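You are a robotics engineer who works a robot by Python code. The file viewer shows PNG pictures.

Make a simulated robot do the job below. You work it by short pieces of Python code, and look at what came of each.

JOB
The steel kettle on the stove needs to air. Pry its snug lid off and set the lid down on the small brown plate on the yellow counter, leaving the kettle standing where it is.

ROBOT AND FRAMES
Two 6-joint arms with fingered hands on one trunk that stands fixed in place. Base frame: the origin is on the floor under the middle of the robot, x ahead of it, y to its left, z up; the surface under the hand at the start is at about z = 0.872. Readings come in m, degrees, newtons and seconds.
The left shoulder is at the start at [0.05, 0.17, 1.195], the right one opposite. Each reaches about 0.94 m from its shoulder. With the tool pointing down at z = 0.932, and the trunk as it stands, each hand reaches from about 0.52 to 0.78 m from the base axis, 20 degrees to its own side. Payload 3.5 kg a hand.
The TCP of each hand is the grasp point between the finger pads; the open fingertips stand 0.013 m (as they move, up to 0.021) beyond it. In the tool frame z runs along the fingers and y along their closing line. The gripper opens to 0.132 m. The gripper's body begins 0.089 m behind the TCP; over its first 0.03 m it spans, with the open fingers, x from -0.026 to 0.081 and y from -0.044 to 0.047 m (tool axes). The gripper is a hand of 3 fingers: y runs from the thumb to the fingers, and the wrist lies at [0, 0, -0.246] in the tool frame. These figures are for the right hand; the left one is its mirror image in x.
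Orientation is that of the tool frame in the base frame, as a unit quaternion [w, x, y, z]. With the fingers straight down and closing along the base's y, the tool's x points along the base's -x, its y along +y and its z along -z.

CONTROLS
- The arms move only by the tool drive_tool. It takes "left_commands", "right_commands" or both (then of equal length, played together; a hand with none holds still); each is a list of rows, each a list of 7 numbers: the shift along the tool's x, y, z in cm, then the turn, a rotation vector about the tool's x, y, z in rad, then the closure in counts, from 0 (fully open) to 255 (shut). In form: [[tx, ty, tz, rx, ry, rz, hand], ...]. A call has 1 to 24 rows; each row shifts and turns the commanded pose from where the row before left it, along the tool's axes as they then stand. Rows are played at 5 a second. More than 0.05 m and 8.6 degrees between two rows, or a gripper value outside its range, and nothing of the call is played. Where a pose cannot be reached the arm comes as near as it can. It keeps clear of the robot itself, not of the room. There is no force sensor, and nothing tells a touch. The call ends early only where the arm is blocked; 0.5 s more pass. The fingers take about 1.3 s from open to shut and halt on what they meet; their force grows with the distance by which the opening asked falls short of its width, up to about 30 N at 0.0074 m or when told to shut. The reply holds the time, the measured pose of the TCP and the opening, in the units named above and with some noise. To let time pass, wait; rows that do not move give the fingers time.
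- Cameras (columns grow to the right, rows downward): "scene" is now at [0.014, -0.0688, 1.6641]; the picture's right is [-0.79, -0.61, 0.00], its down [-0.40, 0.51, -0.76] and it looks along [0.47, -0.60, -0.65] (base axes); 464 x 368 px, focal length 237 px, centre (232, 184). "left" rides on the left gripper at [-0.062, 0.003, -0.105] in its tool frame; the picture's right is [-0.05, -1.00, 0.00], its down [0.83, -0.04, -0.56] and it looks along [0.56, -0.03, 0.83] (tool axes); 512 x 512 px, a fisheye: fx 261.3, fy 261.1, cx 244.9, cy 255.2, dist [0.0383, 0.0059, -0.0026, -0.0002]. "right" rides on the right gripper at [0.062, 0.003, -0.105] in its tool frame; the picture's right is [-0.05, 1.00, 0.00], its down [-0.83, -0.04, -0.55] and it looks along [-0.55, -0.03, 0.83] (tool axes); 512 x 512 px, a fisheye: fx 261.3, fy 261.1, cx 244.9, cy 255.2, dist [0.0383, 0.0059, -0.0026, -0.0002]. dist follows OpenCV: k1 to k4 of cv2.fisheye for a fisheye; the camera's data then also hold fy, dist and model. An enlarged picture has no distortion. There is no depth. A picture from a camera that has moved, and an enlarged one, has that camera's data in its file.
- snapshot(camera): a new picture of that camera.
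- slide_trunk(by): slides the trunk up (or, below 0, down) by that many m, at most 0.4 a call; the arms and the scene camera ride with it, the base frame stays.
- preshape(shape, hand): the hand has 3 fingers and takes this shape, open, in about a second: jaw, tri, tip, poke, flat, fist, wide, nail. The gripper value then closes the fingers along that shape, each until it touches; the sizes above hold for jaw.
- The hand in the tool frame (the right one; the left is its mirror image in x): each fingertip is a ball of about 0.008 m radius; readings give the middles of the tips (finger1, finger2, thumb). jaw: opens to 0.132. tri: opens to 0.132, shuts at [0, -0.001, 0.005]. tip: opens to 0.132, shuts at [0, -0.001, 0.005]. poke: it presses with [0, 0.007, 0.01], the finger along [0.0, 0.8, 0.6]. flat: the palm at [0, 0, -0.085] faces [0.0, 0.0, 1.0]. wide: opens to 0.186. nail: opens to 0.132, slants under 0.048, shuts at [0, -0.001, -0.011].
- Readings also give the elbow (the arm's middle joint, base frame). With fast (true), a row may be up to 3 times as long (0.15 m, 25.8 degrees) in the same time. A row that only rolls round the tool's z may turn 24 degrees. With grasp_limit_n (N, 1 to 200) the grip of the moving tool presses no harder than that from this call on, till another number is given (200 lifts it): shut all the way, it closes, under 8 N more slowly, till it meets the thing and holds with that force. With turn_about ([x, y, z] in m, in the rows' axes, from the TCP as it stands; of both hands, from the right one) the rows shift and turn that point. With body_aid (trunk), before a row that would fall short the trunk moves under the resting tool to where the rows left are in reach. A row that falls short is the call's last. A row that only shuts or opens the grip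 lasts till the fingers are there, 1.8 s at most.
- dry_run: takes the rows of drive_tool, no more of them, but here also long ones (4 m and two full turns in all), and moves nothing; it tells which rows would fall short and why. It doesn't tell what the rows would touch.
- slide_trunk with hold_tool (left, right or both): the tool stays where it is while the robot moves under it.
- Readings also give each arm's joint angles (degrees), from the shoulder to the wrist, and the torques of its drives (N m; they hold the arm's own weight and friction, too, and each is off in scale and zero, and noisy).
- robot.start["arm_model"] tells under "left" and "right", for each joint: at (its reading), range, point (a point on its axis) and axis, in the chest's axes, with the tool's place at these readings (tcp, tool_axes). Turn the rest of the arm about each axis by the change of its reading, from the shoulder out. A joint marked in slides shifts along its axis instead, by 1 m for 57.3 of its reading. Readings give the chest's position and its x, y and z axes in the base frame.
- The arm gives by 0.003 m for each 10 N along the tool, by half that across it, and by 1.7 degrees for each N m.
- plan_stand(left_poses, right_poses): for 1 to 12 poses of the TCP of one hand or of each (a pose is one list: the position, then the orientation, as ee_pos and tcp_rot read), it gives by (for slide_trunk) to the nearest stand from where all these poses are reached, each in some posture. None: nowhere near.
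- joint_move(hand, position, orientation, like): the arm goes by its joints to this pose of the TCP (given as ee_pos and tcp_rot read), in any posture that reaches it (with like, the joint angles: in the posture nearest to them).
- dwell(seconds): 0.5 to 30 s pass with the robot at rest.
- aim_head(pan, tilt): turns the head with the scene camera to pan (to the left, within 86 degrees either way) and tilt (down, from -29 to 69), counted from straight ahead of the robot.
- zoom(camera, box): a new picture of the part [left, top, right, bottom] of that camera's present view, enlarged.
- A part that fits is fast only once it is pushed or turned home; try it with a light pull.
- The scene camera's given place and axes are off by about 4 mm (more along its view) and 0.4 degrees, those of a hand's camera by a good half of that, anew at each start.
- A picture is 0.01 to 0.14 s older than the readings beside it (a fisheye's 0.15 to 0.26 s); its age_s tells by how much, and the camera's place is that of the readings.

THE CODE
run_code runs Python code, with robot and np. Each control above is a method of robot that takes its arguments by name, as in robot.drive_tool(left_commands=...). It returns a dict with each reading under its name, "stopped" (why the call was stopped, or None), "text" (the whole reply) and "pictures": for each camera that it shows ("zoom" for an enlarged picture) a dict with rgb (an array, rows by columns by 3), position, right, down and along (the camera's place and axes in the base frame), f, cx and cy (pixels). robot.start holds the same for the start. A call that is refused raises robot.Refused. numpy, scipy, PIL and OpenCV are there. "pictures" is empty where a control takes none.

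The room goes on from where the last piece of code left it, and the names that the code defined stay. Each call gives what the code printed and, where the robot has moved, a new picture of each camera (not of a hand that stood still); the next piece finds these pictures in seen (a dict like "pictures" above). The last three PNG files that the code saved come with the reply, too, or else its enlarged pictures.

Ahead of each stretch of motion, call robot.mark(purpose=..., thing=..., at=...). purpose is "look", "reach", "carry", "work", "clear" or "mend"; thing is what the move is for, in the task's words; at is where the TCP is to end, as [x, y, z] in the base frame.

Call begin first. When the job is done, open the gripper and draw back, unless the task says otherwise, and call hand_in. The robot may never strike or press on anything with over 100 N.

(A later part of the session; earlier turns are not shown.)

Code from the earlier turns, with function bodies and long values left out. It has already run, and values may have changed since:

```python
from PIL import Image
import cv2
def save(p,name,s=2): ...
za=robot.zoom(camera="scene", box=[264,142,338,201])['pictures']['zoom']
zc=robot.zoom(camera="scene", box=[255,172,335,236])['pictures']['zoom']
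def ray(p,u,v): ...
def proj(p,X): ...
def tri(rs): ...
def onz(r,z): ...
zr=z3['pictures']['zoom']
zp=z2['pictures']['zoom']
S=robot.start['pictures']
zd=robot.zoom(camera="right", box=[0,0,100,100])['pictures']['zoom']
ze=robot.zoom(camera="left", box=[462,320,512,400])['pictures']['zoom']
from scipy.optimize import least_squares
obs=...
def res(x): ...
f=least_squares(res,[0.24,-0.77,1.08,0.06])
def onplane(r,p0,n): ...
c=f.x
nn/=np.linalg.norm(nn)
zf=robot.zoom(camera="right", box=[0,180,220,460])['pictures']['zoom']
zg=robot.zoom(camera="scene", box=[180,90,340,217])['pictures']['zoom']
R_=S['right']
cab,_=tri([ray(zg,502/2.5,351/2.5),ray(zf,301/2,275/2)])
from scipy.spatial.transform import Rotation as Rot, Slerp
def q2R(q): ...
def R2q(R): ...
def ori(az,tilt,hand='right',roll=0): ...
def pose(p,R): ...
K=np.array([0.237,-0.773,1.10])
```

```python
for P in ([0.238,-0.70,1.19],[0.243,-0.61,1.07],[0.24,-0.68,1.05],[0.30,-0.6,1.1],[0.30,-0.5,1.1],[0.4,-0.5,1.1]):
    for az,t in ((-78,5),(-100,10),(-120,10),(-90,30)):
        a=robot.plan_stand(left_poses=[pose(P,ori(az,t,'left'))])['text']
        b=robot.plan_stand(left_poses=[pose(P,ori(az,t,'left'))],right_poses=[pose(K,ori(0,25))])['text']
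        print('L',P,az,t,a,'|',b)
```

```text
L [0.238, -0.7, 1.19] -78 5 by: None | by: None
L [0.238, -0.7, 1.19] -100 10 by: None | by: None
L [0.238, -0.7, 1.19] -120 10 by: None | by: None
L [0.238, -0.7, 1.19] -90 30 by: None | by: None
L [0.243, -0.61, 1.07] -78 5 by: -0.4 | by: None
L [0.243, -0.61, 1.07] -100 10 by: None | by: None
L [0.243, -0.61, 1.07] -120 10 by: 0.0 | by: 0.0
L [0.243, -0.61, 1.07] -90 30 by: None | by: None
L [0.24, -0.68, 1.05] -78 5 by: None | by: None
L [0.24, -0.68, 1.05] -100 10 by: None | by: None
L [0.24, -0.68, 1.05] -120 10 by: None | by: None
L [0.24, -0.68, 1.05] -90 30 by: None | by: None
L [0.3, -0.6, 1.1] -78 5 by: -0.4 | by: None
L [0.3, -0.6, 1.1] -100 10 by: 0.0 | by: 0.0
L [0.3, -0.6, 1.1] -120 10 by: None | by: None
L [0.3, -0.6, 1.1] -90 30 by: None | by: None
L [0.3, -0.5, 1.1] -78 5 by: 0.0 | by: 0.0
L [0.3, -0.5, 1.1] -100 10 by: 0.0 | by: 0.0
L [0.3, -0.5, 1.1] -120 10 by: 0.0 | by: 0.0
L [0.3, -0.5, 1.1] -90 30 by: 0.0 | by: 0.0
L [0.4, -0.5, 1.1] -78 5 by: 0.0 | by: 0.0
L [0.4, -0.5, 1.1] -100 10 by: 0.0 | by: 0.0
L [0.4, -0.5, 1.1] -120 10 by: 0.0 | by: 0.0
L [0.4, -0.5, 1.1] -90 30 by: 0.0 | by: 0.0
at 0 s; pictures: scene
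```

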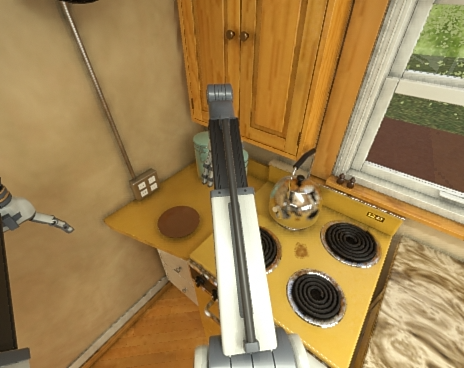

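```python
AM=robot.start['arm_model']['right']; CH=np.array(robot.start['chest position'])
def fk(q,chest=CH):
    p=np.array(AM['tcp'],float);R=np.array(AM['tool_axes'],float).T
    for i in range(6,-1,-1):
        if i==2: continue
        a=np.array(AM['axis'][i],float);a/=np.linalg.norm(a);d=np.radians(q[i]-AM['at'][i])
        if AM['slides'][i]: p=p+a*d
        else:
            r=Rot.from_rotvec(a*d).as_matrix();o=np.array(AM['point'][i]);p=o+r@(p-o);R=r@R
    return p+chest,Rot.from_matrix(R)
idx=[0,1,3,4,5,6]
def ik(p,R,q0):
    def f(x):
        q=np.zeros(7);q[idx]=x;pp,RR=fk(q);return np.r_[(pp-p)*5,(RR*R.inv()).as_rotvec()]
    s=least_squares(f,np.array(q0)[idx]);q=np.zeros(7);q[idx]=s.x;return q
from scipy.interpolate import CubicSpline, PchipInterpolator
def path(W,n,p_w=0.04,r_w=8.0,ease=True):
    """W rows: x,y,z,az,tilt,grip ; returns n poses evenly spread"""
    W=np.array(W,float)
    d=[max(np.linalg.norm(W[i+1,:3]-W[i,:3])/p_w,np.degrees((ori(*W[i,3:5]).inv()*ori(*W[i+1,3:5])).magnitude())/r_w,1e-3) for i in range(len(W)-1)]
    s=np.r_[0,np.cumsum(d)];sp=PchipInterpolator(s,W) if len(W)>2 else (lambda t:W[0]+np.outer(np.atleast_1d(t)/s[-1],W[1]-W[0]))
    tt=np.linspace(0,s[-1],400);P=sp(tt)
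    dd=[max(np.linalg.norm(P[i+1,:3]-P[i,:3])/p_w,np.degrees((ori(*P[i,3:5]).inv()*ori(*P[i+1,3:5])).magnitude())/r_w,1e-9) for i in range(len(P)-1)]
    ss=np.r_[0,np.cumsum(dd)]
    w=np.ones(n)
    if ease and n>4: w[0]=w[-1]=0.55
    u=np.cumsum(w)/w.sum()*ss[-1]
    return sp(np.interp(u,ss,tt))
def rows_from(p0,R0,poses):
    rows=[];p=np.array(p0);R=R0
    for (pp,RR,g) in poses:
        t=R.inv().apply(np.array(pp)-p)*100;r=(R.inv()*RR).as_rotvec()
        rows.append([*map(float,t),*map(float,r),float(g)]);p=np.array(pp);R=RR
    return rows
def toposes(P): return [(x[:3],ori(x[3],x[4]),x[5]) for x in P]
# hand point cloud (tool frame)
def handpts(open_):
    h=open_/2+0.008;pts=[]
    for s in np.linspace(0,1,8):
        y=h+(0.035-h)*s+0.012*np.sin(np.pi*s)*(1-open_/0.132);z=0.005-0.09*s
        pts+=[(0.012,y,z,0.009+0.004*s),(-0.012,y,z,0.009+0.004*s),(0,-y,z,0.009+0.004*s)]
    for x in np.linspace(-0.026,0.081,6):
        for y in np.linspace(-0.045,0.047,5):
            for z in (-0.089,-0.119): pts.append((x,y,z,0))
    for z in np.linspace(-0.13,-0.246,5): pts.append((0,0,z,0.05))
    return np.array(pts)
def obst(c=np.array([0.238,-0.773])):
    L=[((0.078,1.052),(0.096,1.146),0.004),((0.096,1.146),(0.07,1.192),0.004),((0.07,1.192),(0,1.204),0.012),((0.168,1.075),(0.13,1.0),0.014)]
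    L+=[((-a[0],a[1]),(-b[0],b[1]),r) for a,b,r in L[:3]]
    o=[]
    for a,b,r in L:
        for s in np.linspace(0,1,12): o.append((c[0],c[1]+a[0]+(b[0]-a[0])*s,a[1]+(b[1]-a[1])*s,r))
    return np.array(o)
OB=obst()
def clear(p,R,open_):
    H=handpts(open_);X=R.apply(H[:,:3])+p
    d=np.linalg.norm(X[:,None]-OB[None,:,:3],axis=2)-H[:,3:4]-OB[None,:,3]
    dc=np.linalg.norm(np.maximum(np.stack([0.268-X[:,0],X[:,1]+0.773,1.167-X[:,2]],1),0),axis=1)-H[:,3]
    return round(float(d.min()),3),round(float(dc.min()),3)
def check(P,q):
    for x in P:
        R=ori(x[3],x[4]);q=ik(x[:3],R,q);print(np.round(x,3),np.round(q[idx],0),clear(x[:3],R,0.132*(1-x[5]/255)))
    return q
p0=np.array(robot.start['right_ee_pos']);R0=q2R(robot.start['right_tcp_rot'])
W=[[*p0,-180,90,0],[0.27,-0.60,1.205,-115,70,60],[0.15,-0.675,1.205,-55,50,120],[0.125,-0.765,1.18,0,35,135]]
P1=path(W,24)
q=check(P1,robot.start['right_joint angles'])
rows=rows_from(p0,R0,toposes(P1));print(np.max([np.linalg.norm(r[:3]) for r in rows]),np.degrees(np.max([np.linalg.norm(r[3:6]) for r in rows])))
check([np.array([0.237,-0.773,1.10,0,35,135]),np.array([0.237,-0.773,1.13,0,35,200])],q)
```

```text
[   0.416   -0.552    1.193 -175.701   88.73     3.811] [  46.  115.    9.   -1. -115. -141.] (0.158, 0.139)
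[   0.396   -0.557    1.195 -167.89    86.402   10.793] [  47.  115.    9.   -3. -117. -150.] (0.148, 0.138)
[   0.376   -0.562    1.198 -160.086   84.051   17.846] [  48.  115.    9.   -6. -118. -160.] (0.141, 0.137)
[   0.357   -0.568    1.2   -152.289   81.678   24.966] [  48.  116.    8.   -9. -118. -170.] (0.137, 0.134)
[   0.338   -0.574    1.202 -144.499   79.283   32.152] [  49.  116.    8.  -12. -117. -180.] (0.132, 0.126)
[   0.319   -0.58     1.203 -136.715   76.865   39.404] [  50.  117.    7.  -15. -116. -190.] (0.12, 0.12)
[   0.301   -0.587    1.204 -128.938   74.427   46.719] [  51.  118.    6.  -17. -113. -200.] (0.113, 0.116)
[   0.284   -0.594    1.205 -121.167   71.968   54.097] [  53.  118.    5.  -18. -111. -209.] (0.102, 0.113)
[   0.266   -0.602    1.205 -113.404   69.486   61.56 ] [  55.  119.    4.  -18. -107. -218.] (0.091, 0.113)
[   0.249   -0.61     1.205 -105.664   66.934   69.781] [  57.  120.    3.  -18. -103. -228.] (0.079, 0.113)
[  0.23   -0.618   1.205 -97.946  64.313  78.713] [  60.  120.    2.  -16.  -99. -238.] (0.067, 0.115)
[  0.211  -0.627   1.205 -90.241  61.656  87.893] [  65.  121.    1.  -12.  -95. -248.] (0.056, 0.117)
[  0.194  -0.637   1.205 -82.537  58.996  96.857] [  70.  121.    0.   -7.  -91. -259.] (0.049, 0.121)
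[  0.178  -0.647   1.205 -74.823  56.364 105.142] [  75.  121.   -0.    0.  -87. -270.] (0.046, 0.127)
[  0.164  -0.658   1.205 -67.089  53.794 112.282] [  81.  120.   -0.    8.  -85. -282.] (0.047, 0.134)
[  0.154  -0.669   1.205 -59.323  51.319 117.806] [  86.  119.   -0.   16.  -84. -293.] (0.05, 0.136)
[  0.147  -0.68    1.205 -51.521  48.963 121.474] [  90.  117.    1.   25.  -84. -304.] (0.052, 0.136)
[  0.142  -0.692   1.203 -43.699  46.673 124.684] [  94.  115.    2.   32.  -85. -315.] (0.055, 0.136)
[  0.137  -0.704   1.201 -35.861  44.438 127.66 ] [  97.  112.    3.   39.  -87. -324.] (0.059, 0.136)
[  0.133  -0.716   1.197 -28.007  42.26  130.284] [ 100.  110.    4.   45.  -90. -333.] (0.065, 0.136)
[  0.129  -0.73    1.193 -20.138  40.138 132.439] [ 101.  107.    6.   49.  -94. -341.] (0.071, 0.133)
[  0.127  -0.743   1.188 -12.253  38.076 134.007] [ 102.  105.    8.   53.  -99. -348.] (0.078, 0.13)
[  0.125  -0.757   1.183  -4.352  36.074 134.869] [ 102.  103.   10.   55. -104. -354.] (0.084, 0.126)
[  0.125  -0.765   1.18   -0.     35.    135.   ] [ 102.  102.   12.   57. -106. -357.] (0.082, 0.123)
2.088165622782545 8.149946368604656
[  0.237  -0.773   1.1     0.     35.    135.   ] [  91.   94.   11.   55.  -94. -357.] (0.019, 0.051)
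[  0.237  -0.773   1.13    0.     35.    200.   ] [  91.   97.   11.   55.  -95. -355.] (0.021, 0.027)
at 0 s; pictures: none, as the robot has not moved
```

```python
def O(x): return ori(x[3],x[4],roll=x[6]) 
def path(W,n,p_w=0.04,r_w=8.0,ease=True):
    """W rows: x,y,z,az,tilt,grip,roll"""
    W=np.array(W,float)
    dist=lambda a,b: max(np.linalg.norm(a[:3]-b[:3])/p_w,np.degrees((O(a).inv()*O(b)).magnitude())/r_w,1e-6)
    s=np.r_[0,np.cumsum([dist(W[i],W[i+1]) for i in range(len(W)-1)])];sp=PchipInterpolator(s,W)
    tt=np.linspace(0,s[-1],400);P=sp(tt)
    ss=np.r_[0,np.cumsum([dist(P[i],P[i+1]) for i in range(len(P)-1)])]
    w=np.ones(n)
    if ease and n>4: w[0]=w[-1]=0.55
    u=np.cumsum(w)/w.sum()*ss[-1]
    return sp(np.interp(u,ss,tt))
def toposes(P): return [(x[:3],O(x),x[5]) for x in P]
def check(P,q):
    for x in P:
        x=np.array(x,float);R=O(x);q=ik(x[:3],R,q);print(np.round(x,3),np.round(q[idx],0),clear(x[:3],R,0.132*(1-x[5]/255)))
    return q
def rowmax(rows): return np.max([np.linalg.norm(r[:3]) for r in rows]),np.degrees(np.max([np.linalg.norm(r[3:6]) for r in rows]))
W=[[*p0,-45,90,0,-225],[0.27,-0.59,1.195,-40,70,60,-150],[0.155,-0.67,1.195,-22,50,120,-72],[0.135,-0.762,1.175,0,35,135,0]]
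P1=path(W,24)
q=check(P1,robot.start['right_joint angles'])
rows=rows_from(p0,R0,toposes(P1));print(rowmax(rows))
print(robot.dry_run(right_commands=rows)['text'])
```

```text
[   0.416   -0.551    1.192  -44.97    88.732    3.803 -220.354] [  46.  115.    9.    0. -114. -132.] (0.16, 0.14)
[   0.395   -0.554    1.193  -44.767   86.402   10.794 -211.767] [  48.  116.    8.    0. -112. -125.] (0.141, 0.141)
[   0.375   -0.557    1.193  -44.394   84.043   17.871 -203.017] [  50.  117.    7.    1. -111. -119.] (0.117, 0.142)
[   0.356   -0.562    1.194  -43.872   81.661   25.018 -194.129] [  53.  118.    6.    1. -109. -112.] (0.097, 0.143)
[   0.337   -0.567    1.194  -43.224   79.261   32.217 -185.126] [  55.  118.    5.    2. -108. -106.] (0.08, 0.145)
[   0.318   -0.573    1.195  -42.475   76.849   39.453 -176.032] [  58.  119.    4.    4. -106. -100.] (0.068, 0.147)
[   0.301   -0.578    1.195  -41.647   74.43    46.709 -166.873] [  61.  120.    3.    5. -105.  -94.] (0.062, 0.149)
[   0.284   -0.585    1.195  -40.763   72.01    53.969 -157.67 ] [  64.  120.    3.    7. -103.  -88.] (0.061, 0.154)
[   0.267   -0.591    1.195  -39.835   69.591   61.24  -148.44 ] [  68.  120.    2.   10. -102.  -83.] (0.064, 0.161)
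[   0.25    -0.599    1.195  -38.51    67.071   69.328 -138.894] [  71.  120.    2.   12. -100.  -77.] (0.069, 0.164)
[   0.232   -0.608    1.195  -36.659   64.429   78.309 -128.95 ] [ 76. 120.   1.  16. -99. -72.] (0.075, 0.148)
[   0.213   -0.618    1.195  -34.383   61.716   87.665 -118.717] [ 80. 119.   1.  20. -98. -68.] (0.056, 0.132)
[   0.196   -0.629    1.195  -31.796   58.984   96.855 -108.307] [ 85. 118.   2.  24. -97. -63.] (0.038, 0.118)
[  0.18   -0.64    1.195 -29.014  56.283 105.342 -97.82 ] [ 89. 117.   2.  29. -97. -59.] (0.03, 0.111)
[  0.167  -0.652   1.195 -26.151  53.658 112.6   -87.343] [ 92. 115.   2.  33. -97. -54.] (0.033, 0.107)
[  0.158  -0.664   1.195 -23.318  51.151 118.119 -76.946] [ 95. 114.   3.  37. -97. -48.] (0.037, 0.107)
[  0.153  -0.676   1.195 -20.574  48.782 121.724 -66.659] [ 96. 112.   4.  40. -98. -41.] (0.04, 0.106)
[  0.148  -0.688   1.194 -17.728  46.482 124.923 -56.385] [ 98. 111.   5.  43. -98. -35.] (0.046, 0.102)
[  0.144  -0.701   1.192 -14.756  44.245 127.871 -46.124] [ 99. 109.   6.  46. -99. -29.] (0.051, 0.101)
[  0.141  -0.714   1.189 -11.671  42.077 130.449 -35.892] [ 100.  107.    7.   49. -100.  -22.] (0.057, 0.102)
[  0.138  -0.727   1.185  -8.487  39.983 132.547 -25.704] [ 101.  105.    8.   51. -101.  -15.] (0.062, 0.105)
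[  0.136  -0.741   1.181  -5.215  37.966 134.056 -15.572] [ 101.  104.    9.   54. -103.   -8.] (0.067, 0.108)
[  0.135  -0.754   1.177  -1.868  36.03  134.877  -5.506] [ 101.  102.   10.   56. -105.   -1.] (0.071, 0.112)
[  0.135  -0.762   1.175  -0.     35.    135.     -0.   ] [ 101.  101.   11.   56. -106.    3.] (0.073, 0.113)
(np.float64(2.1046499494381528), np.float64(8.702383484536442))
every row is in reach
right fingertips at the last pose, as now bent (base frame): [[0.144, -0.835, 1.184], [0.131, -0.835, 1.165], [0.137, -0.686, 1.175]]
at 0 s; pictures: scene
```

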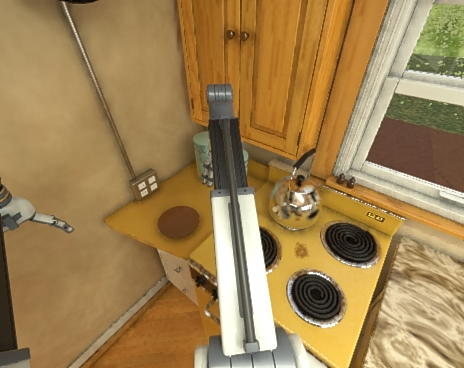

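```python
W=[[*p0,-45,90,0,-225],[0.265,-0.585,1.20,-40,70,60,-150],[0.142,-0.665,1.20,-24,50,120,-72],[0.135,-0.762,1.175,0,35,135,0]]
P1=path(W,26)
print(min(clear(x[:3],O(x),0.132*(1-x[5]/255))[0] for x in P1), min(ik(x[:3],O(x),[80,115,0,3,20,-100,-60])[3] for x in P1))
rows=rows_from(p0,R0,toposes(P1));print(rowmax(rows))
d=robot.dry_run(right_commands=rows[:24])['text'];print(d)
if 'every row is in reach' in d:
    robot.mark(purpose="reach",thing="kettle lid",at=[0.237,-0.773,1.10])
    r1=robot.drive_tool(right_commands=rows[:12]);print(r1['text'])
    print(P1[11],R2q(O(P1[11])))
```

```text
0.043 1.0781380004882075
(np.float64(2.081881718830075), np.float64(8.03970307778938))
every row is in reach
right fingertips at the last pose, as now bent (base frame): [[0.15, -0.81, 1.205], [0.135, -0.815, 1.187], [0.133, -0.667, 1.167]]
time_s: 3.5
left_ee_pos: [0.5765, -0.0457, 1.1933]
left_tcp_rot: [-0.001, 0.0, 1.0, 0.001]
left_gripper_width: 0.132
left_shape: jaw
left_fingertips: [[-0.0117, 0.0746, 0.0048], [0.0121, 0.0741, 0.0057], [-0.0004, -0.0754, 0.0046]]
left_joint angles: [-22.2, 113.2, 0.0, 11.5, 0.0, -113.3, 112.1]
left_joint torques: [-0.47, 14.13, 0.62, 9.92, -0.03, -0.03, 0.0]
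left_elbow: [0.4895, -0.0105, 1.4009]
right_ee_pos: [0.2202, -0.6016, 1.2036]
right_tcp_rot: [0.222, 0.681, 0.697, 0.029]
right_gripper_width: 0.0873
right_shape: jaw
right_fingertips: [[0.0125, 0.0535, 0.0053], [-0.0124, 0.0532, 0.0051], [0.0002, -0.0533, 0.0045]]
right_joint angles: [77.4, 121.8, 0.0, 1.2, 16.8, -101.0, -72.4]
right_joint torques: [0.27, 8.7, -0.49, 12.72, 0.32, 0.31, 0.0]
right_elbow: [0.1112, -0.4531, 1.3724]
right joints allow a turn about the tool's z of: [240.0, -100.0]
trunk travel left (down, up): [-0.68, 0.03]
chest position: [0.0008, -0.0011, 1.1943]
chest axes: [[1.0, 0.0, -0.0005], [0.0, 1.0, 0.0007], [0.0005, -0.0007, 1.0]]
head pan, tilt: [-52.1, 40.4]
[   0.2211   -0.6026    1.2     -36.8924   64.2092   79.0877 -128.1271] [np.float64(0.22126779958633294), np.float64(0.6818061371231104), np.float64(0.6966596048239106), np.float64(0.029092047952621814)]
at 4 s; pictures: scene, right
```

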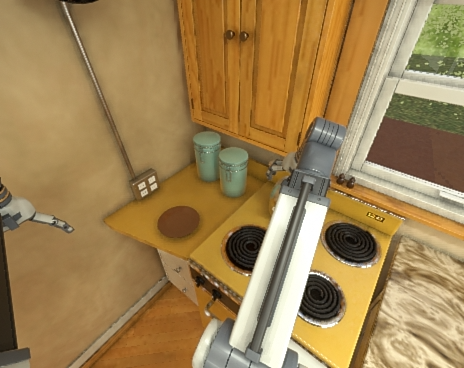

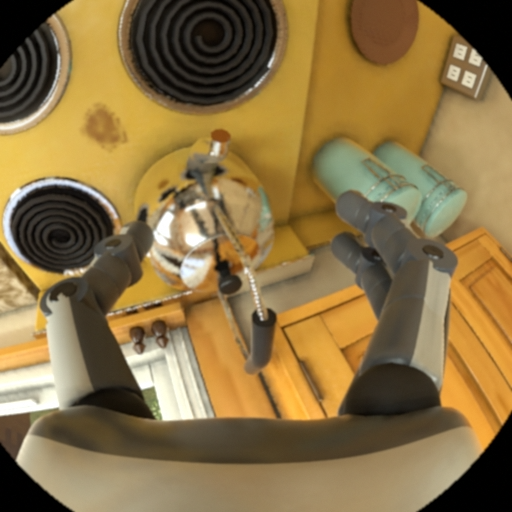

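```python
A0=seen['right']
A1=robot.zoom(camera="right", box=[175,215,285,325])['pictures']['zoom']
A2=robot.zoom(camera="right", box=[110,110,380,380])['pictures']['zoom']
A3=robot.zoom(camera="right", box=[330,0,440,110])['pictures']['zoom']
save(A1,'a1.png',2);save(A2,'a2.png',2);save(A3,'a3.png',2)
```

```text
at 4 s; pictures: a1.png, a2.png, a3.png
```

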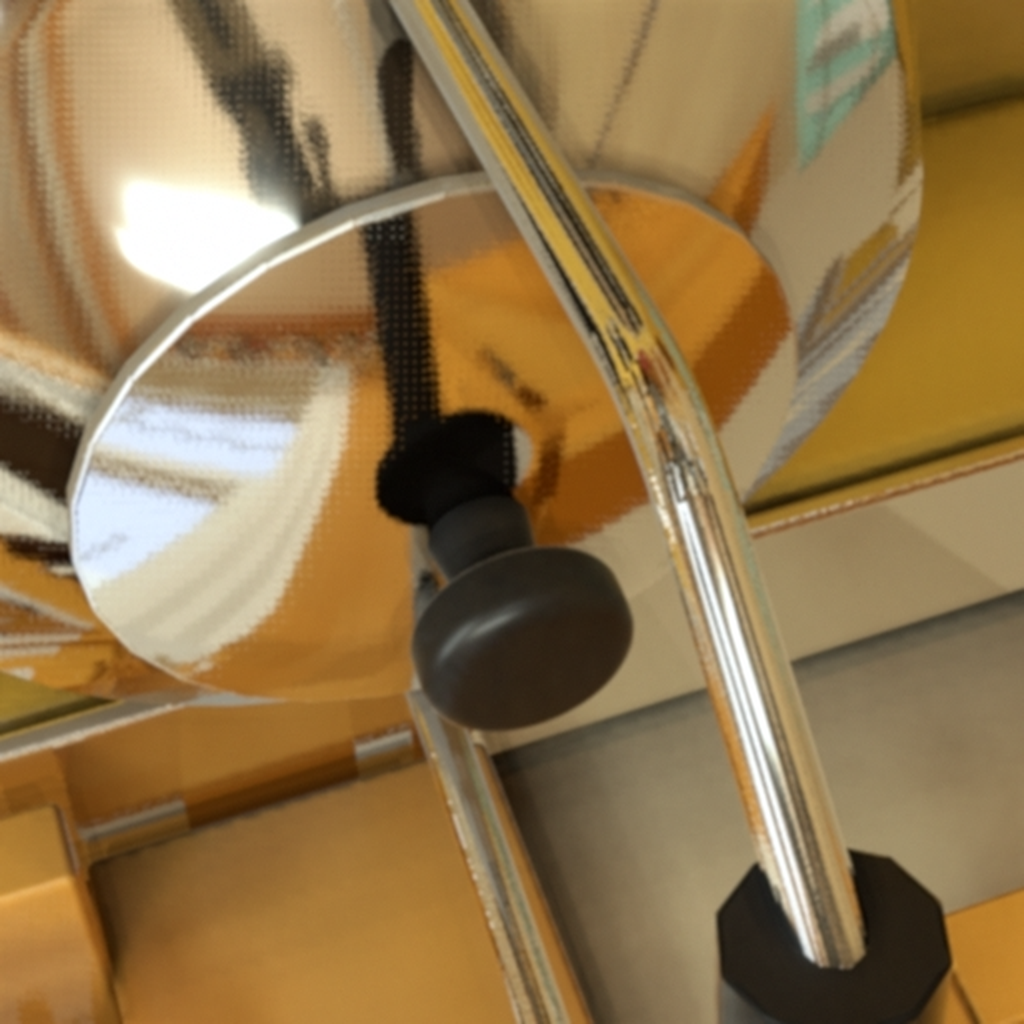

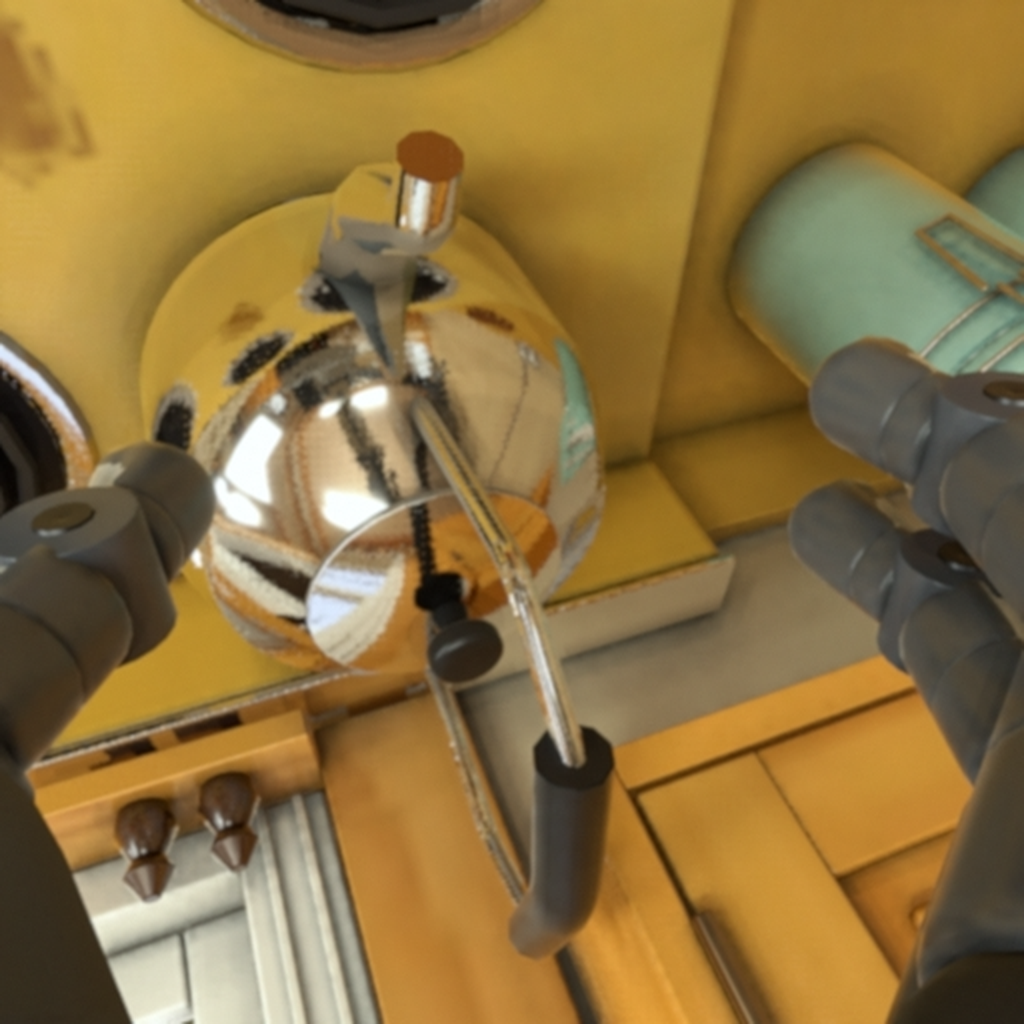

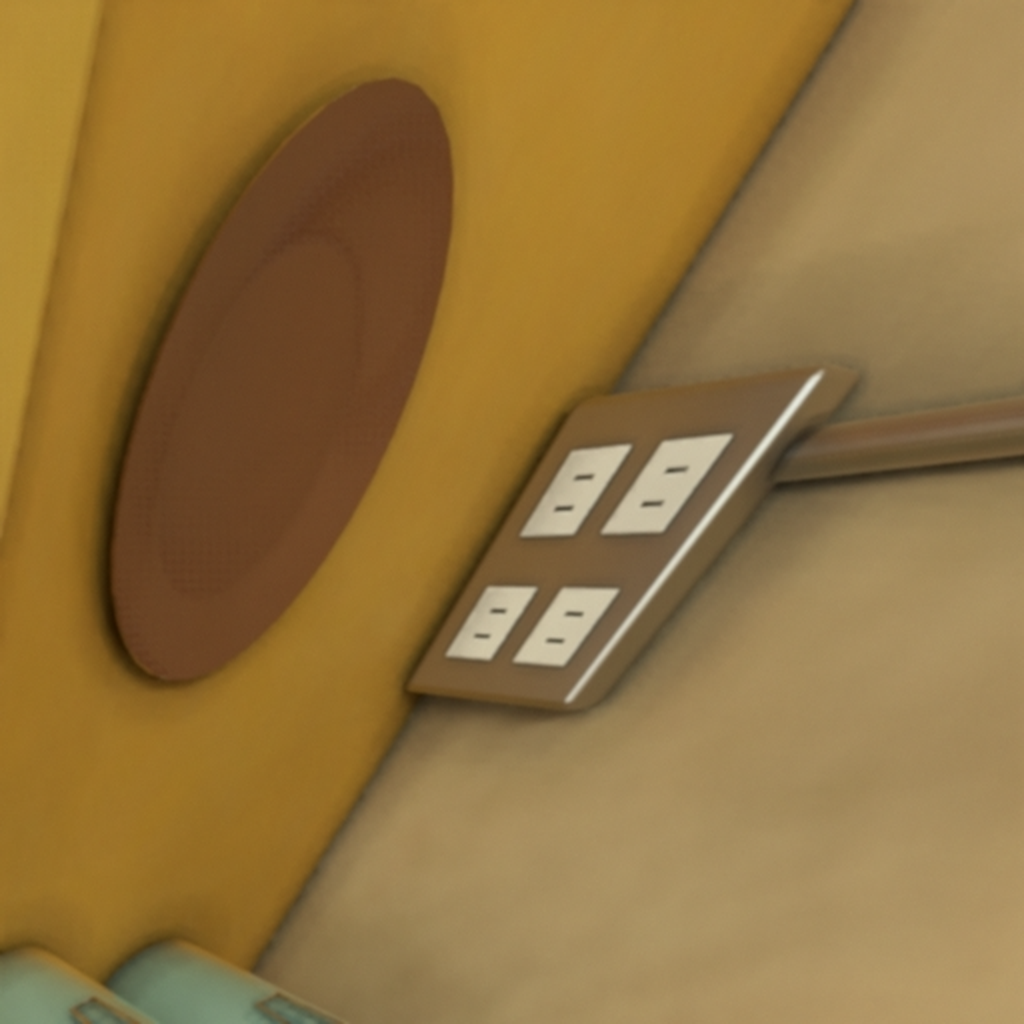

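```python
rimA=[(82,480),(110,410),(170,338),(250,277),(340,228),(430,197),(600,186),(680,200),(745,238),(785,295),(797,360),(75,545),(95,612),(150,662),(230,692)]
rimD=[(292,0),(345,90),(408,210),(462,320),(497,430),(512,540),(498,620),(462,675),(400,692),(310,680)]
obs=[(A1,2,rimA),(zd,2,rimD)]
f=least_squares(res,[0.24,-0.77,1.08,0.06]);print(f.x,res(f.x))
print('spout',tri([ray(A2,215,78),ray(zr,437,76)]), tri([ray(A2,215,78),ray(zc,290/2.5,537/2.5)]))
print('h0',tri([ray(A1,833/2,945/2),ray(za,497/2.5,397/2.5)]))
print('knob',tri([ray(A1,528/2,660/2),ray(za,574/2.5,545/2.5)]))
c=f.x
for name,uv in dict(knobtop=(528,660),knobL=(413,655),knobR=(633,620),stembase=(481,533),stemL=(430,545),stemR=(530,520)).items():
    r=ray(A1,uv[0]/2,uv[1]/2);n=c[:3]-r[0];n[2]=0
    print(name,onplane(r,c[:3],n))
```

```text
[ 0.2413 -0.7755  1.0779  0.0531] [ 0.0001  0.0009  0.0011  0.0011  0.0015  0.0017  0.0011  0.0016  0.0013
  0.0009  0.0007 -0.0001  0.0001 -0.0003 -0.0006 -0.0014 -0.002  -0.0024
 -0.0014 -0.0011 -0.0009 -0.001  -0.0003 -0.0006  0.    ]
spout (array([ 0.247 , -0.6054,  1.0774]), [0.002, 0.002]) (array([ 0.2496, -0.6106,  1.0609]), [0.0022, 0.0022])
h0 (array([ 0.2357, -0.6878,  1.2036]), [0.0023, 0.0023])
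knob (array([ 0.2371, -0.7659,  1.1161]), [0.0033, 0.0033])
knobtop [ 0.2413 -0.7755  1.1124]
knobL [ 0.2275 -0.7783  1.1045]
knobR [ 0.256  -0.7725  1.1131]
stembase [ 0.242  -0.7754  1.0901]
stemL [ 0.235  -0.7768  1.0886]
stemR [ 0.2489 -0.774   1.0913]
at 4 s; pictures: none, as the robot has not moved
```

```python
W2=[list(P1[11]),[0.142,-0.665,1.20,-24,50,120,-72],[0.150,-0.772,1.166,0,35,135,0]]
P2=path(W2,15)
print(min(clear(x[:3],O(x),0.132*(1-x[5]/255))[0] for x in P2), min(ik(x[:3],O(x),[80,115,0,3,20,-100,-60])[3] for x in P2))
rows=rows_from(P1[11][:3],O(P1[11]),toposes(P2));print(rowmax(rows))
d=robot.dry_run(right_commands=rows)['text'];print(d)
def show(r):
    print(r['stopped'],r['time_s'],r['right_ee_pos'],r['right_tcp_rot'],r['right_gripper_width'],'\n tips',r['right_fingertips'],'\n q',r['right_joint angles'],'\n tq',r['right_joint torques'],r['chest position'])
if 'every row is in reach' in d and rowmax(rows)[1]<8.55:
    r2=robot.drive_tool(right_commands=rows);show(r2)
    print(P2[-1],np.array(R2q(O(P2[-1]))))
```

```text
0.046 1.070372273973528
(np.float64(2.02567222237225), np.float64(7.724165730082017))
every row is in reach
right fingertips at the last pose, as now bent (base frame): [[0.16, -0.824, 1.175], [0.146, -0.824, 1.155], [0.152, -0.717, 1.166]]
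None 7.0 [0.1465, -0.7711, 1.1668] [0.0, 0.887, -0.001, 0.462] 0.0626 
 tips [[0.012, 0.0399, 0.0045], [-0.0126, 0.0405, 0.005], [0.0001, -0.0404, 0.0041]] 
 q [99.9, 100.6, 0.0, 11.4, 56.5, -104.3, 3.2] 
 tq [0.19, 13.69, -0.45, 4.66, 0.74, 0.16, -0.04] [0.0004, -0.0, 1.1945]
[  0.15   -0.772   1.166  -0.     35.    135.     -0.   ] [0.     0.887  0.     0.4617]
at 7 s; pictures: scene, right
```

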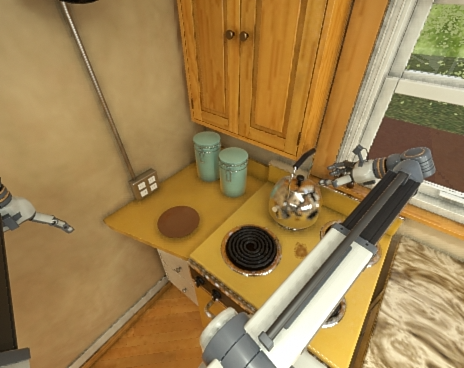

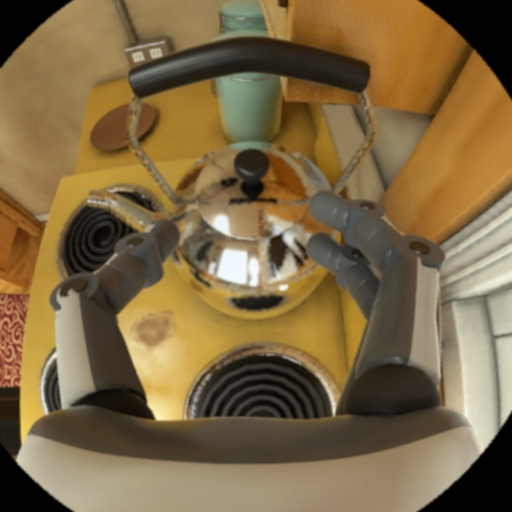

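```python
B0=seen['right'];SB=seen['scene']
B1=robot.zoom(camera="right", box=[182,120,322,260])['pictures']['zoom']
B2=robot.zoom(camera="right", box=[110,20,390,300])['pictures']['zoom']
B3=robot.zoom(camera="scene", box=[265,125,405,236])['pictures']['zoom']
save(B1,'b1.png',2);save(B2,'b2.png',2);save(B3,'b3.png',2.5)
```

```text
at 7 s; pictures: b1.png, b2.png, b3.png
```

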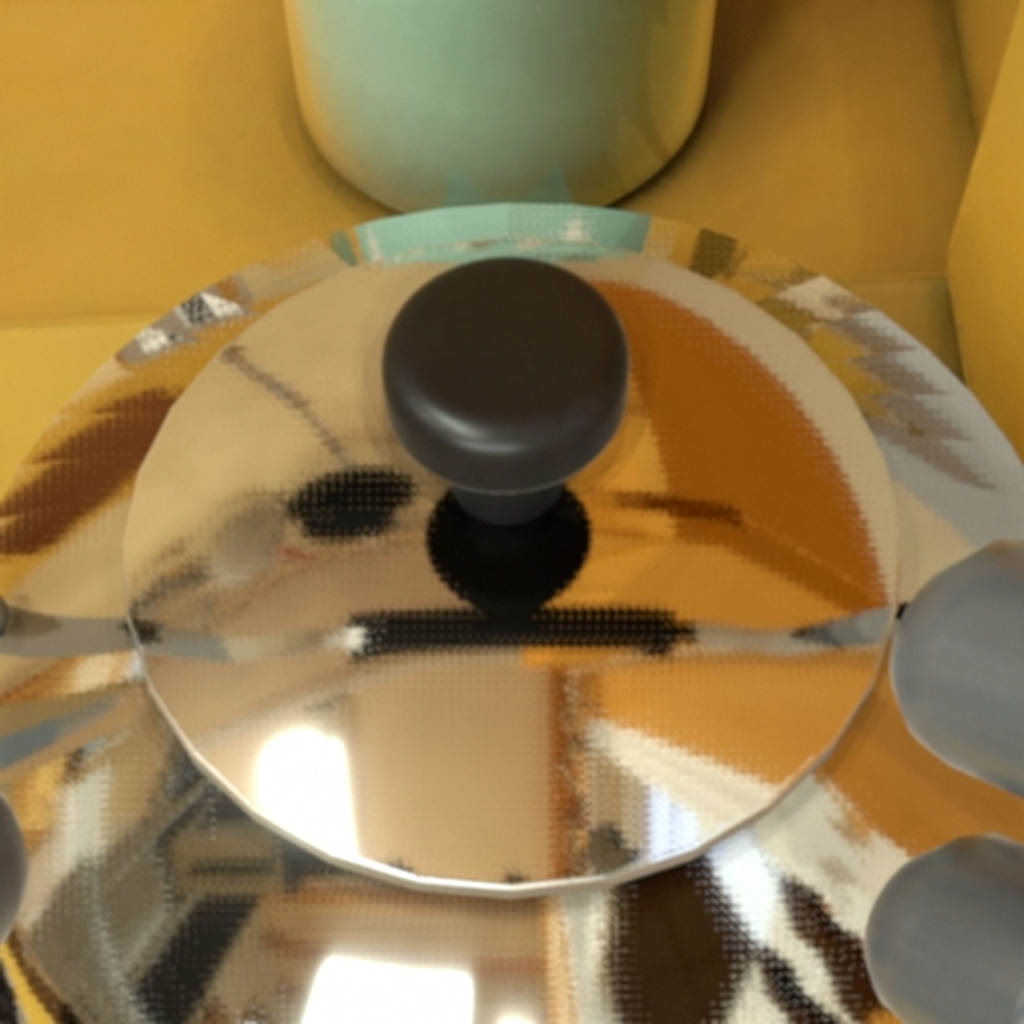

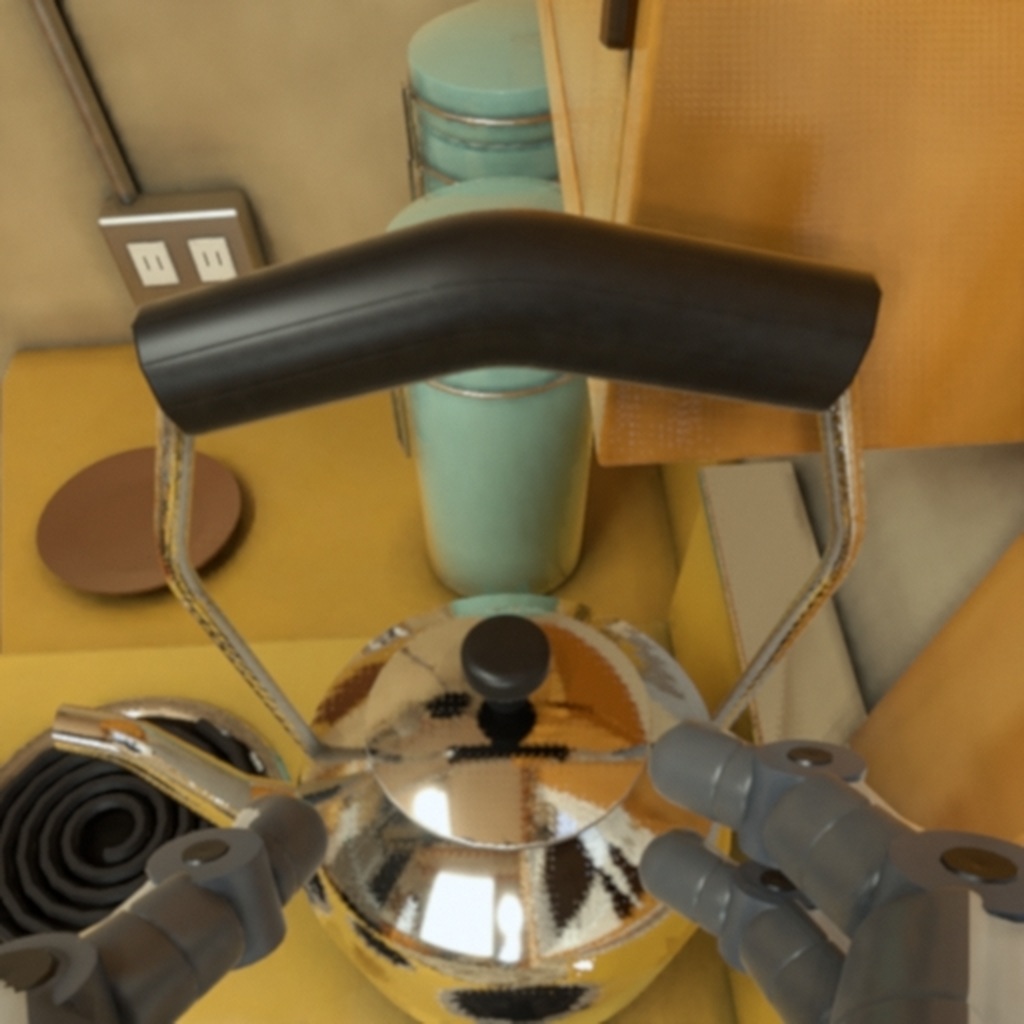

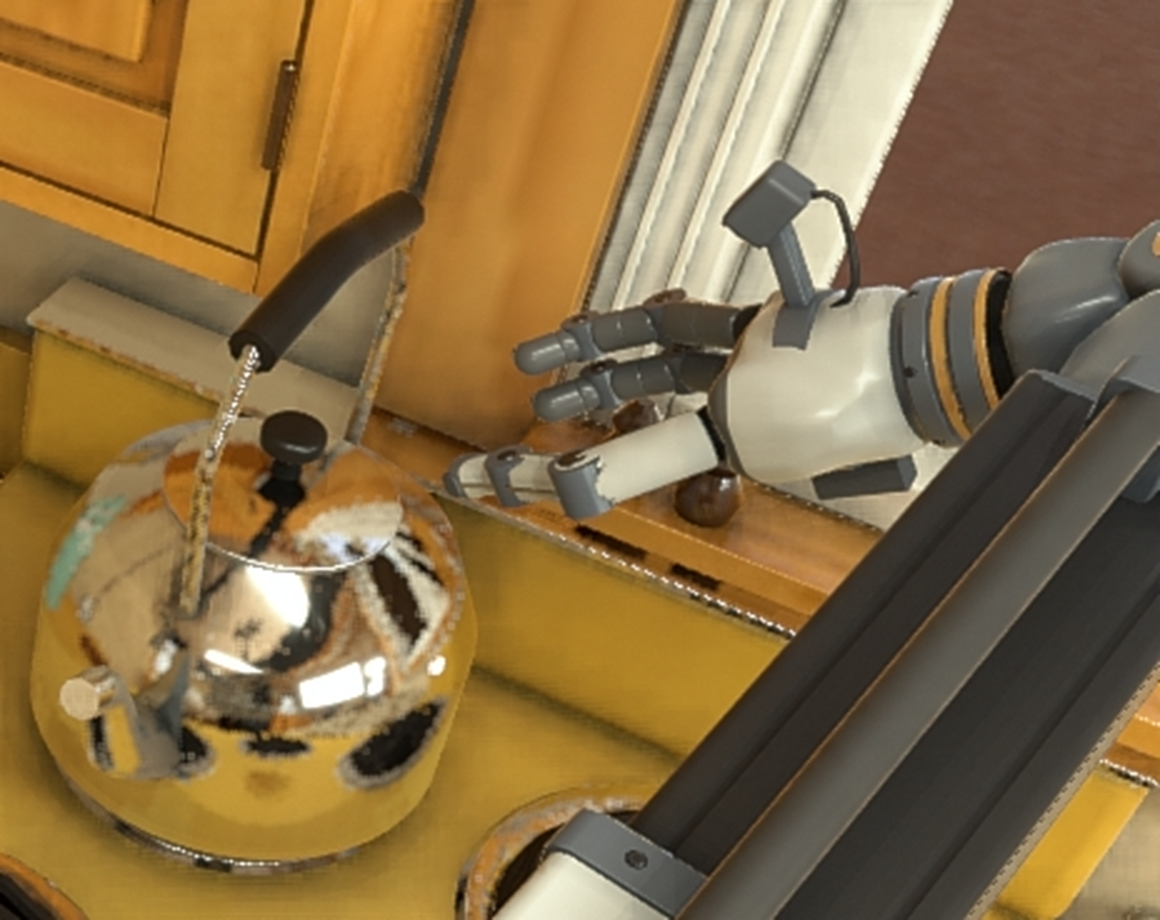

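```python
rimB=[(127,560),(133,620),(150,680),(185,740),(235,797),(300,845),(400,877),(505,886),(600,878),(690,851),(770,805),(835,742),(878,672),(895,590),(893,510),(865,425),(810,350),(735,292),(660,262),(170,410),(137,480),(230,330)]
obs=[(A1,2,rimA),(B1,2,rimB)]
f=least_squares(res,[0.24,-0.77,1.08,0.06]);print(f.x,res(f.x).std())
obs=[(A1,2,rimA),(B1,2,rimB),(zd,2,rimD)]
f=least_squares(res,[0.24,-0.77,1.08,0.06]);print(f.x,res(f.x).std())
print('knob top',tri([ray(A1,528/2,660/2),ray(B1,506/2,345/2)]))
print('knob mid',tri([ray(A1,523/2,638/2),ray(B1,506/2,373/2)]))
print('stem base',tri([ray(A1,481/2,533/2),ray(B1,508/2,482/2)]))
print('h0',tri([ray(A1,833/2,945/2),ray(B2,160/2,378/2)]))
print('spout',tri([ray(A2,215,78),ray(B2,57/2,727/2)]))
def tips(r): return q2R(r['right_tcp_rot']).apply(np.array(r['right_fingertips']))+np.array(r['right_ee_pos'])
def overlay(p,pts,rad,name,s=2,extra=[]):
    im=np.array(Image.fromarray(p['rgb'].astype(np.uint8)).resize((int(p['rgb'].shape[1]*s),int(p['rgb'].shape[0]*s)),Image.LANCZOS))
    for X in pts:
        d=X-p['position'];d/=np.linalg.norm(d);a=np.cross(d,[0,0,1.]);a/=np.linalg.norm(a);b=np.cross(d,a)
        C=[X+rad*(np.cos(t)*a+np.sin(t)*b) for t in np.linspace(0,2*np.pi,40)]
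        cv2.polylines(im,[np.int32(proj(p,np.array(C))*s)],True,(255,0,0),1)
    for C in extra: cv2.polylines(im,[np.int32(proj(p,np.array(C))*s)],True,(0,255,0),1)
    Image.fromarray(im).save(name)
circ=lambda c,r:[np.array(c)+r*np.array([np.cos(t),np.sin(t),0]) for t in np.linspace(0,2*np.pi,60)]
ex=[circ(f.x[:3],f.x[3])]
overlay(B2,tips(r2),0.008,'o1.png',2,ex);overlay(B3,tips(r2),0.008,'o2.png',2.5,ex)
```

```text
[ 0.2434 -0.7753  1.0785  0.0539] 0.0012923327500171512
[ 0.2426 -0.775   1.0796  0.0535] 0.0014111299457092714
knob top (array([ 0.2429, -0.7754,  1.1144]), [0.0024, 0.0024])
knob mid (array([ 0.2431, -0.7755,  1.1103]), [0.0018, 0.0018])
stem base (array([ 0.2429, -0.7755,  1.0909]), [0.0012, 0.0012])
h0 (array([ 0.244 , -0.7066,  1.1967]), [0.0013, 0.0013])
spout (array([ 0.2479, -0.6028,  1.0799]), [0.0015, 0.0015])
at 7 s; pictures: o1.png, o2.png
```

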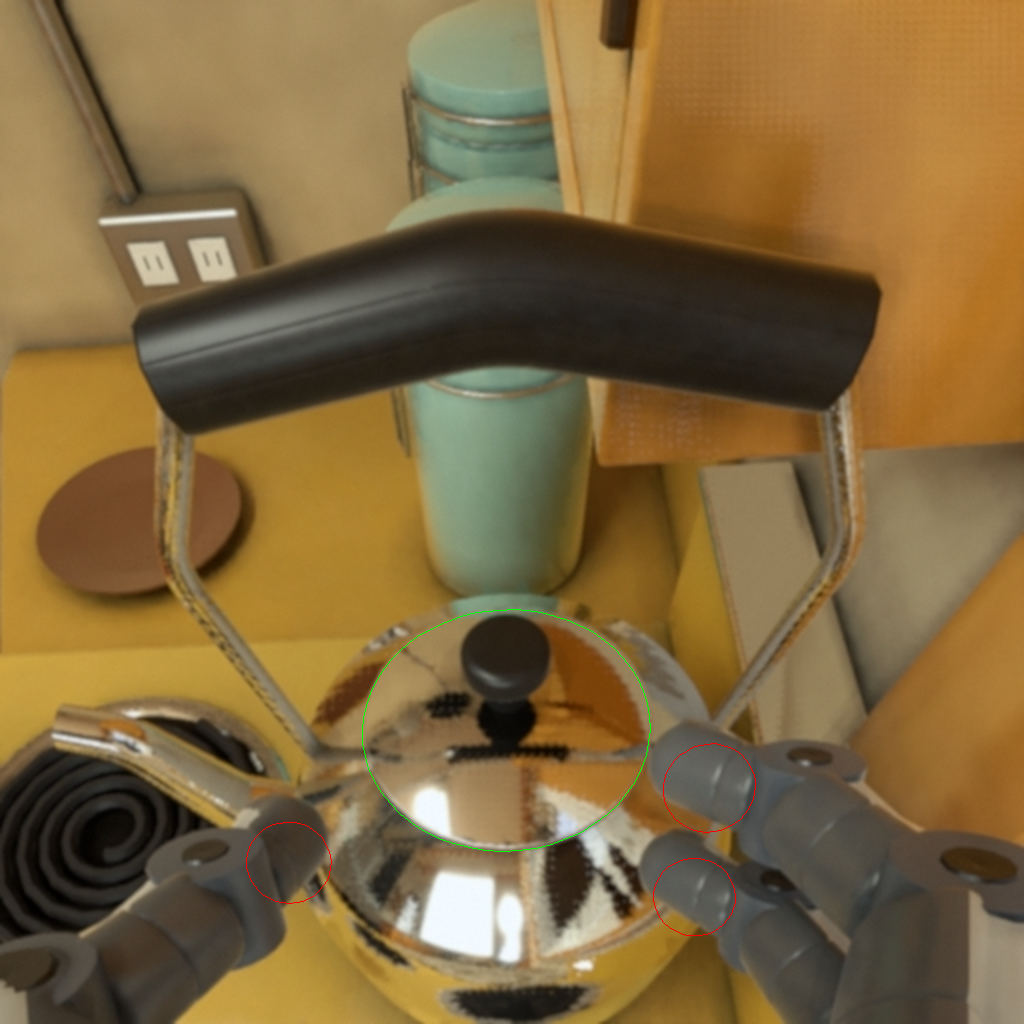

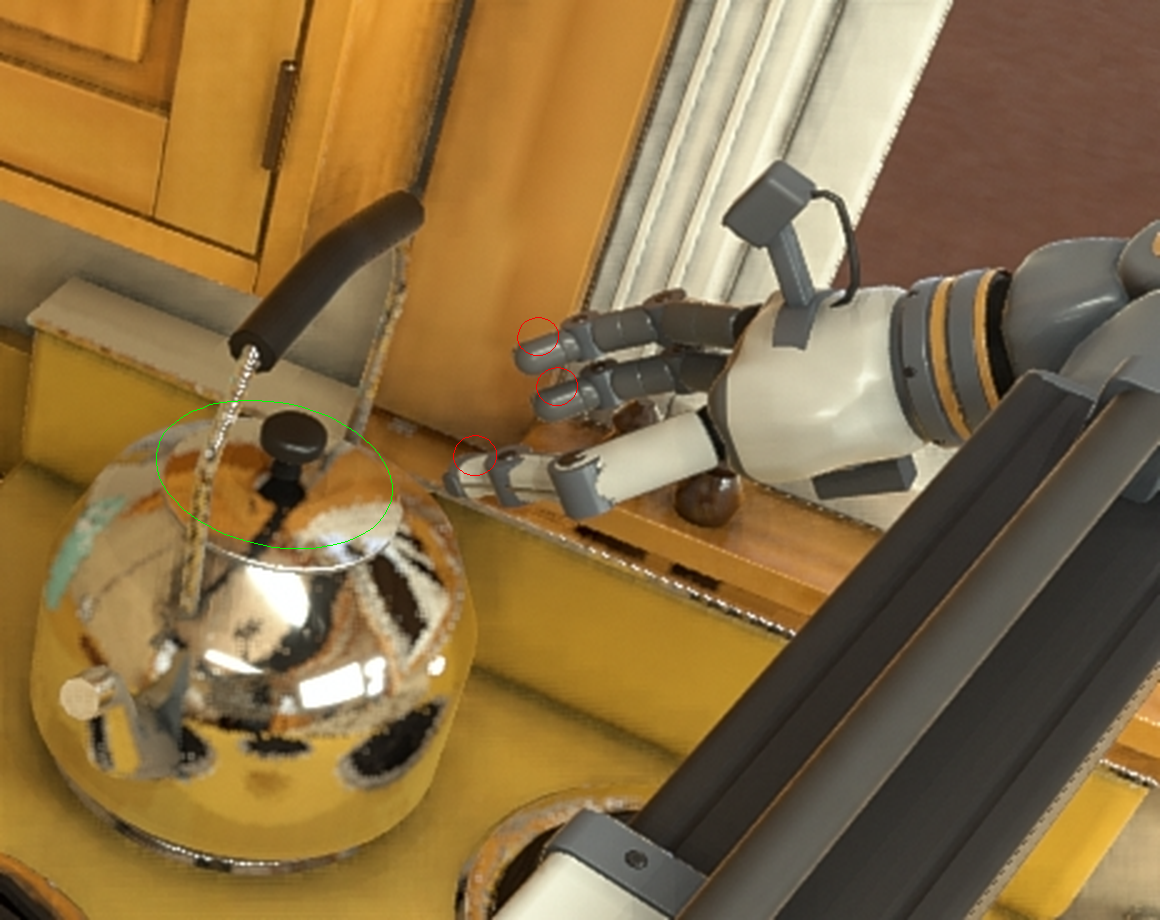

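```python
def corr(p,e):
    M=np.stack([p['right'],p['down'],p['along']],1)
    M2=M@Rot.from_rotvec(e[3:6]).as_matrix()
    q=dict(p);q['position']=np.array(p['position'])+M@e[:3];q['right'],q['down'],q['along']=M2.T;return q
feats={'spout':[(A2,215,78),(B2,57/2,727/2),(zr,437,76)],
 'stem':[(A1,481/2,533/2),(B1,508/2,482/2)],
 'knob':[(A1,523/2,638/2),(B1,506/2,373/2)],
 'h0':[(A1,833/2,945/2),(B2,160/2,378/2)],
 'foot':[(A2,420/2,406/2),(B2,318/2,750/2),(zd,700/2,335/2)],
 'bg':[(A2,716/2,555/2),(B2,699/2,468/2),(zf,370/2,56/2)],
 'bg2':[(A2,735/2,560/2),(B2,699/2,468/2)][:0],
 'cab':[(A2,622/2,790/2),(B2,600/2,465/2)][:0]}
del feats['bg']
def fres(x):
    e=x[:6];c=x[6:10];r=[]
    for p,s,pts in obs:
        pc=corr(p,e)
        for u,v in pts:
            X=onz(ray(pc,u/s,v/s),c[2]); r.append((np.hypot(*(X[:2]-c[:2]))-c[3])/0.001)
    for k,L in feats.items():
        if L: r+=[np.linalg.norm(np.cross(tri([ray(corr(p,e),u,v) for p,u,v in L])[0]-ray(corr(p,e),u,v)[0],ray(corr(p,e),u,v)[1]))/0.0007 for p,u,v in L]
    return np.r_[r,e[:3]/0.0025,e[3:]/np.radians(0.25)]
g=least_squares(fres,np.r_[np.zeros(6),f.x],x_scale=0.001);E=g.x[:6];print(E[:3],np.degrees(E[3:]),g.x[6:],g.cost)
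for k,L in feats.items():
    if L: print(k,tri([ray(corr(p,E),u,v) for p,u,v in L]))
print('top',tri([ray(corr(A1,E),528/2,660/2),ray(corr(B1,E),506/2,345/2)]))
overlay(corr(B2,E),tips(r2),0.008,'o1.png',2,[circ(g.x[6:9],g.x[9])])
```

```text
[0.0012 0.0019 0.0002] [ 0.0386  0.0055 -0.0151] [ 0.2425 -0.7767  1.0787  0.0536] 11.463903818496501
spout (array([ 0.248 , -0.605 ,  1.0794]), [0.0007, 0.0007, 0.0012])
stem (array([ 0.2426, -0.7771,  1.0909]), [0.0004, 0.0004])
knob (array([ 0.2428, -0.777 ,  1.1103]), [0.0002, 0.0002])
h0 (array([ 0.2439, -0.7078,  1.1968]), [0.0004, 0.0004])
foot (array([ 0.2462, -0.6985,  1.0568]), [0.0009, 0.0009, 0.0012])
top (array([ 0.2427, -0.777 ,  1.1144]), [0.0008, 0.0008])
at 7 s; pictures: o1.png
```

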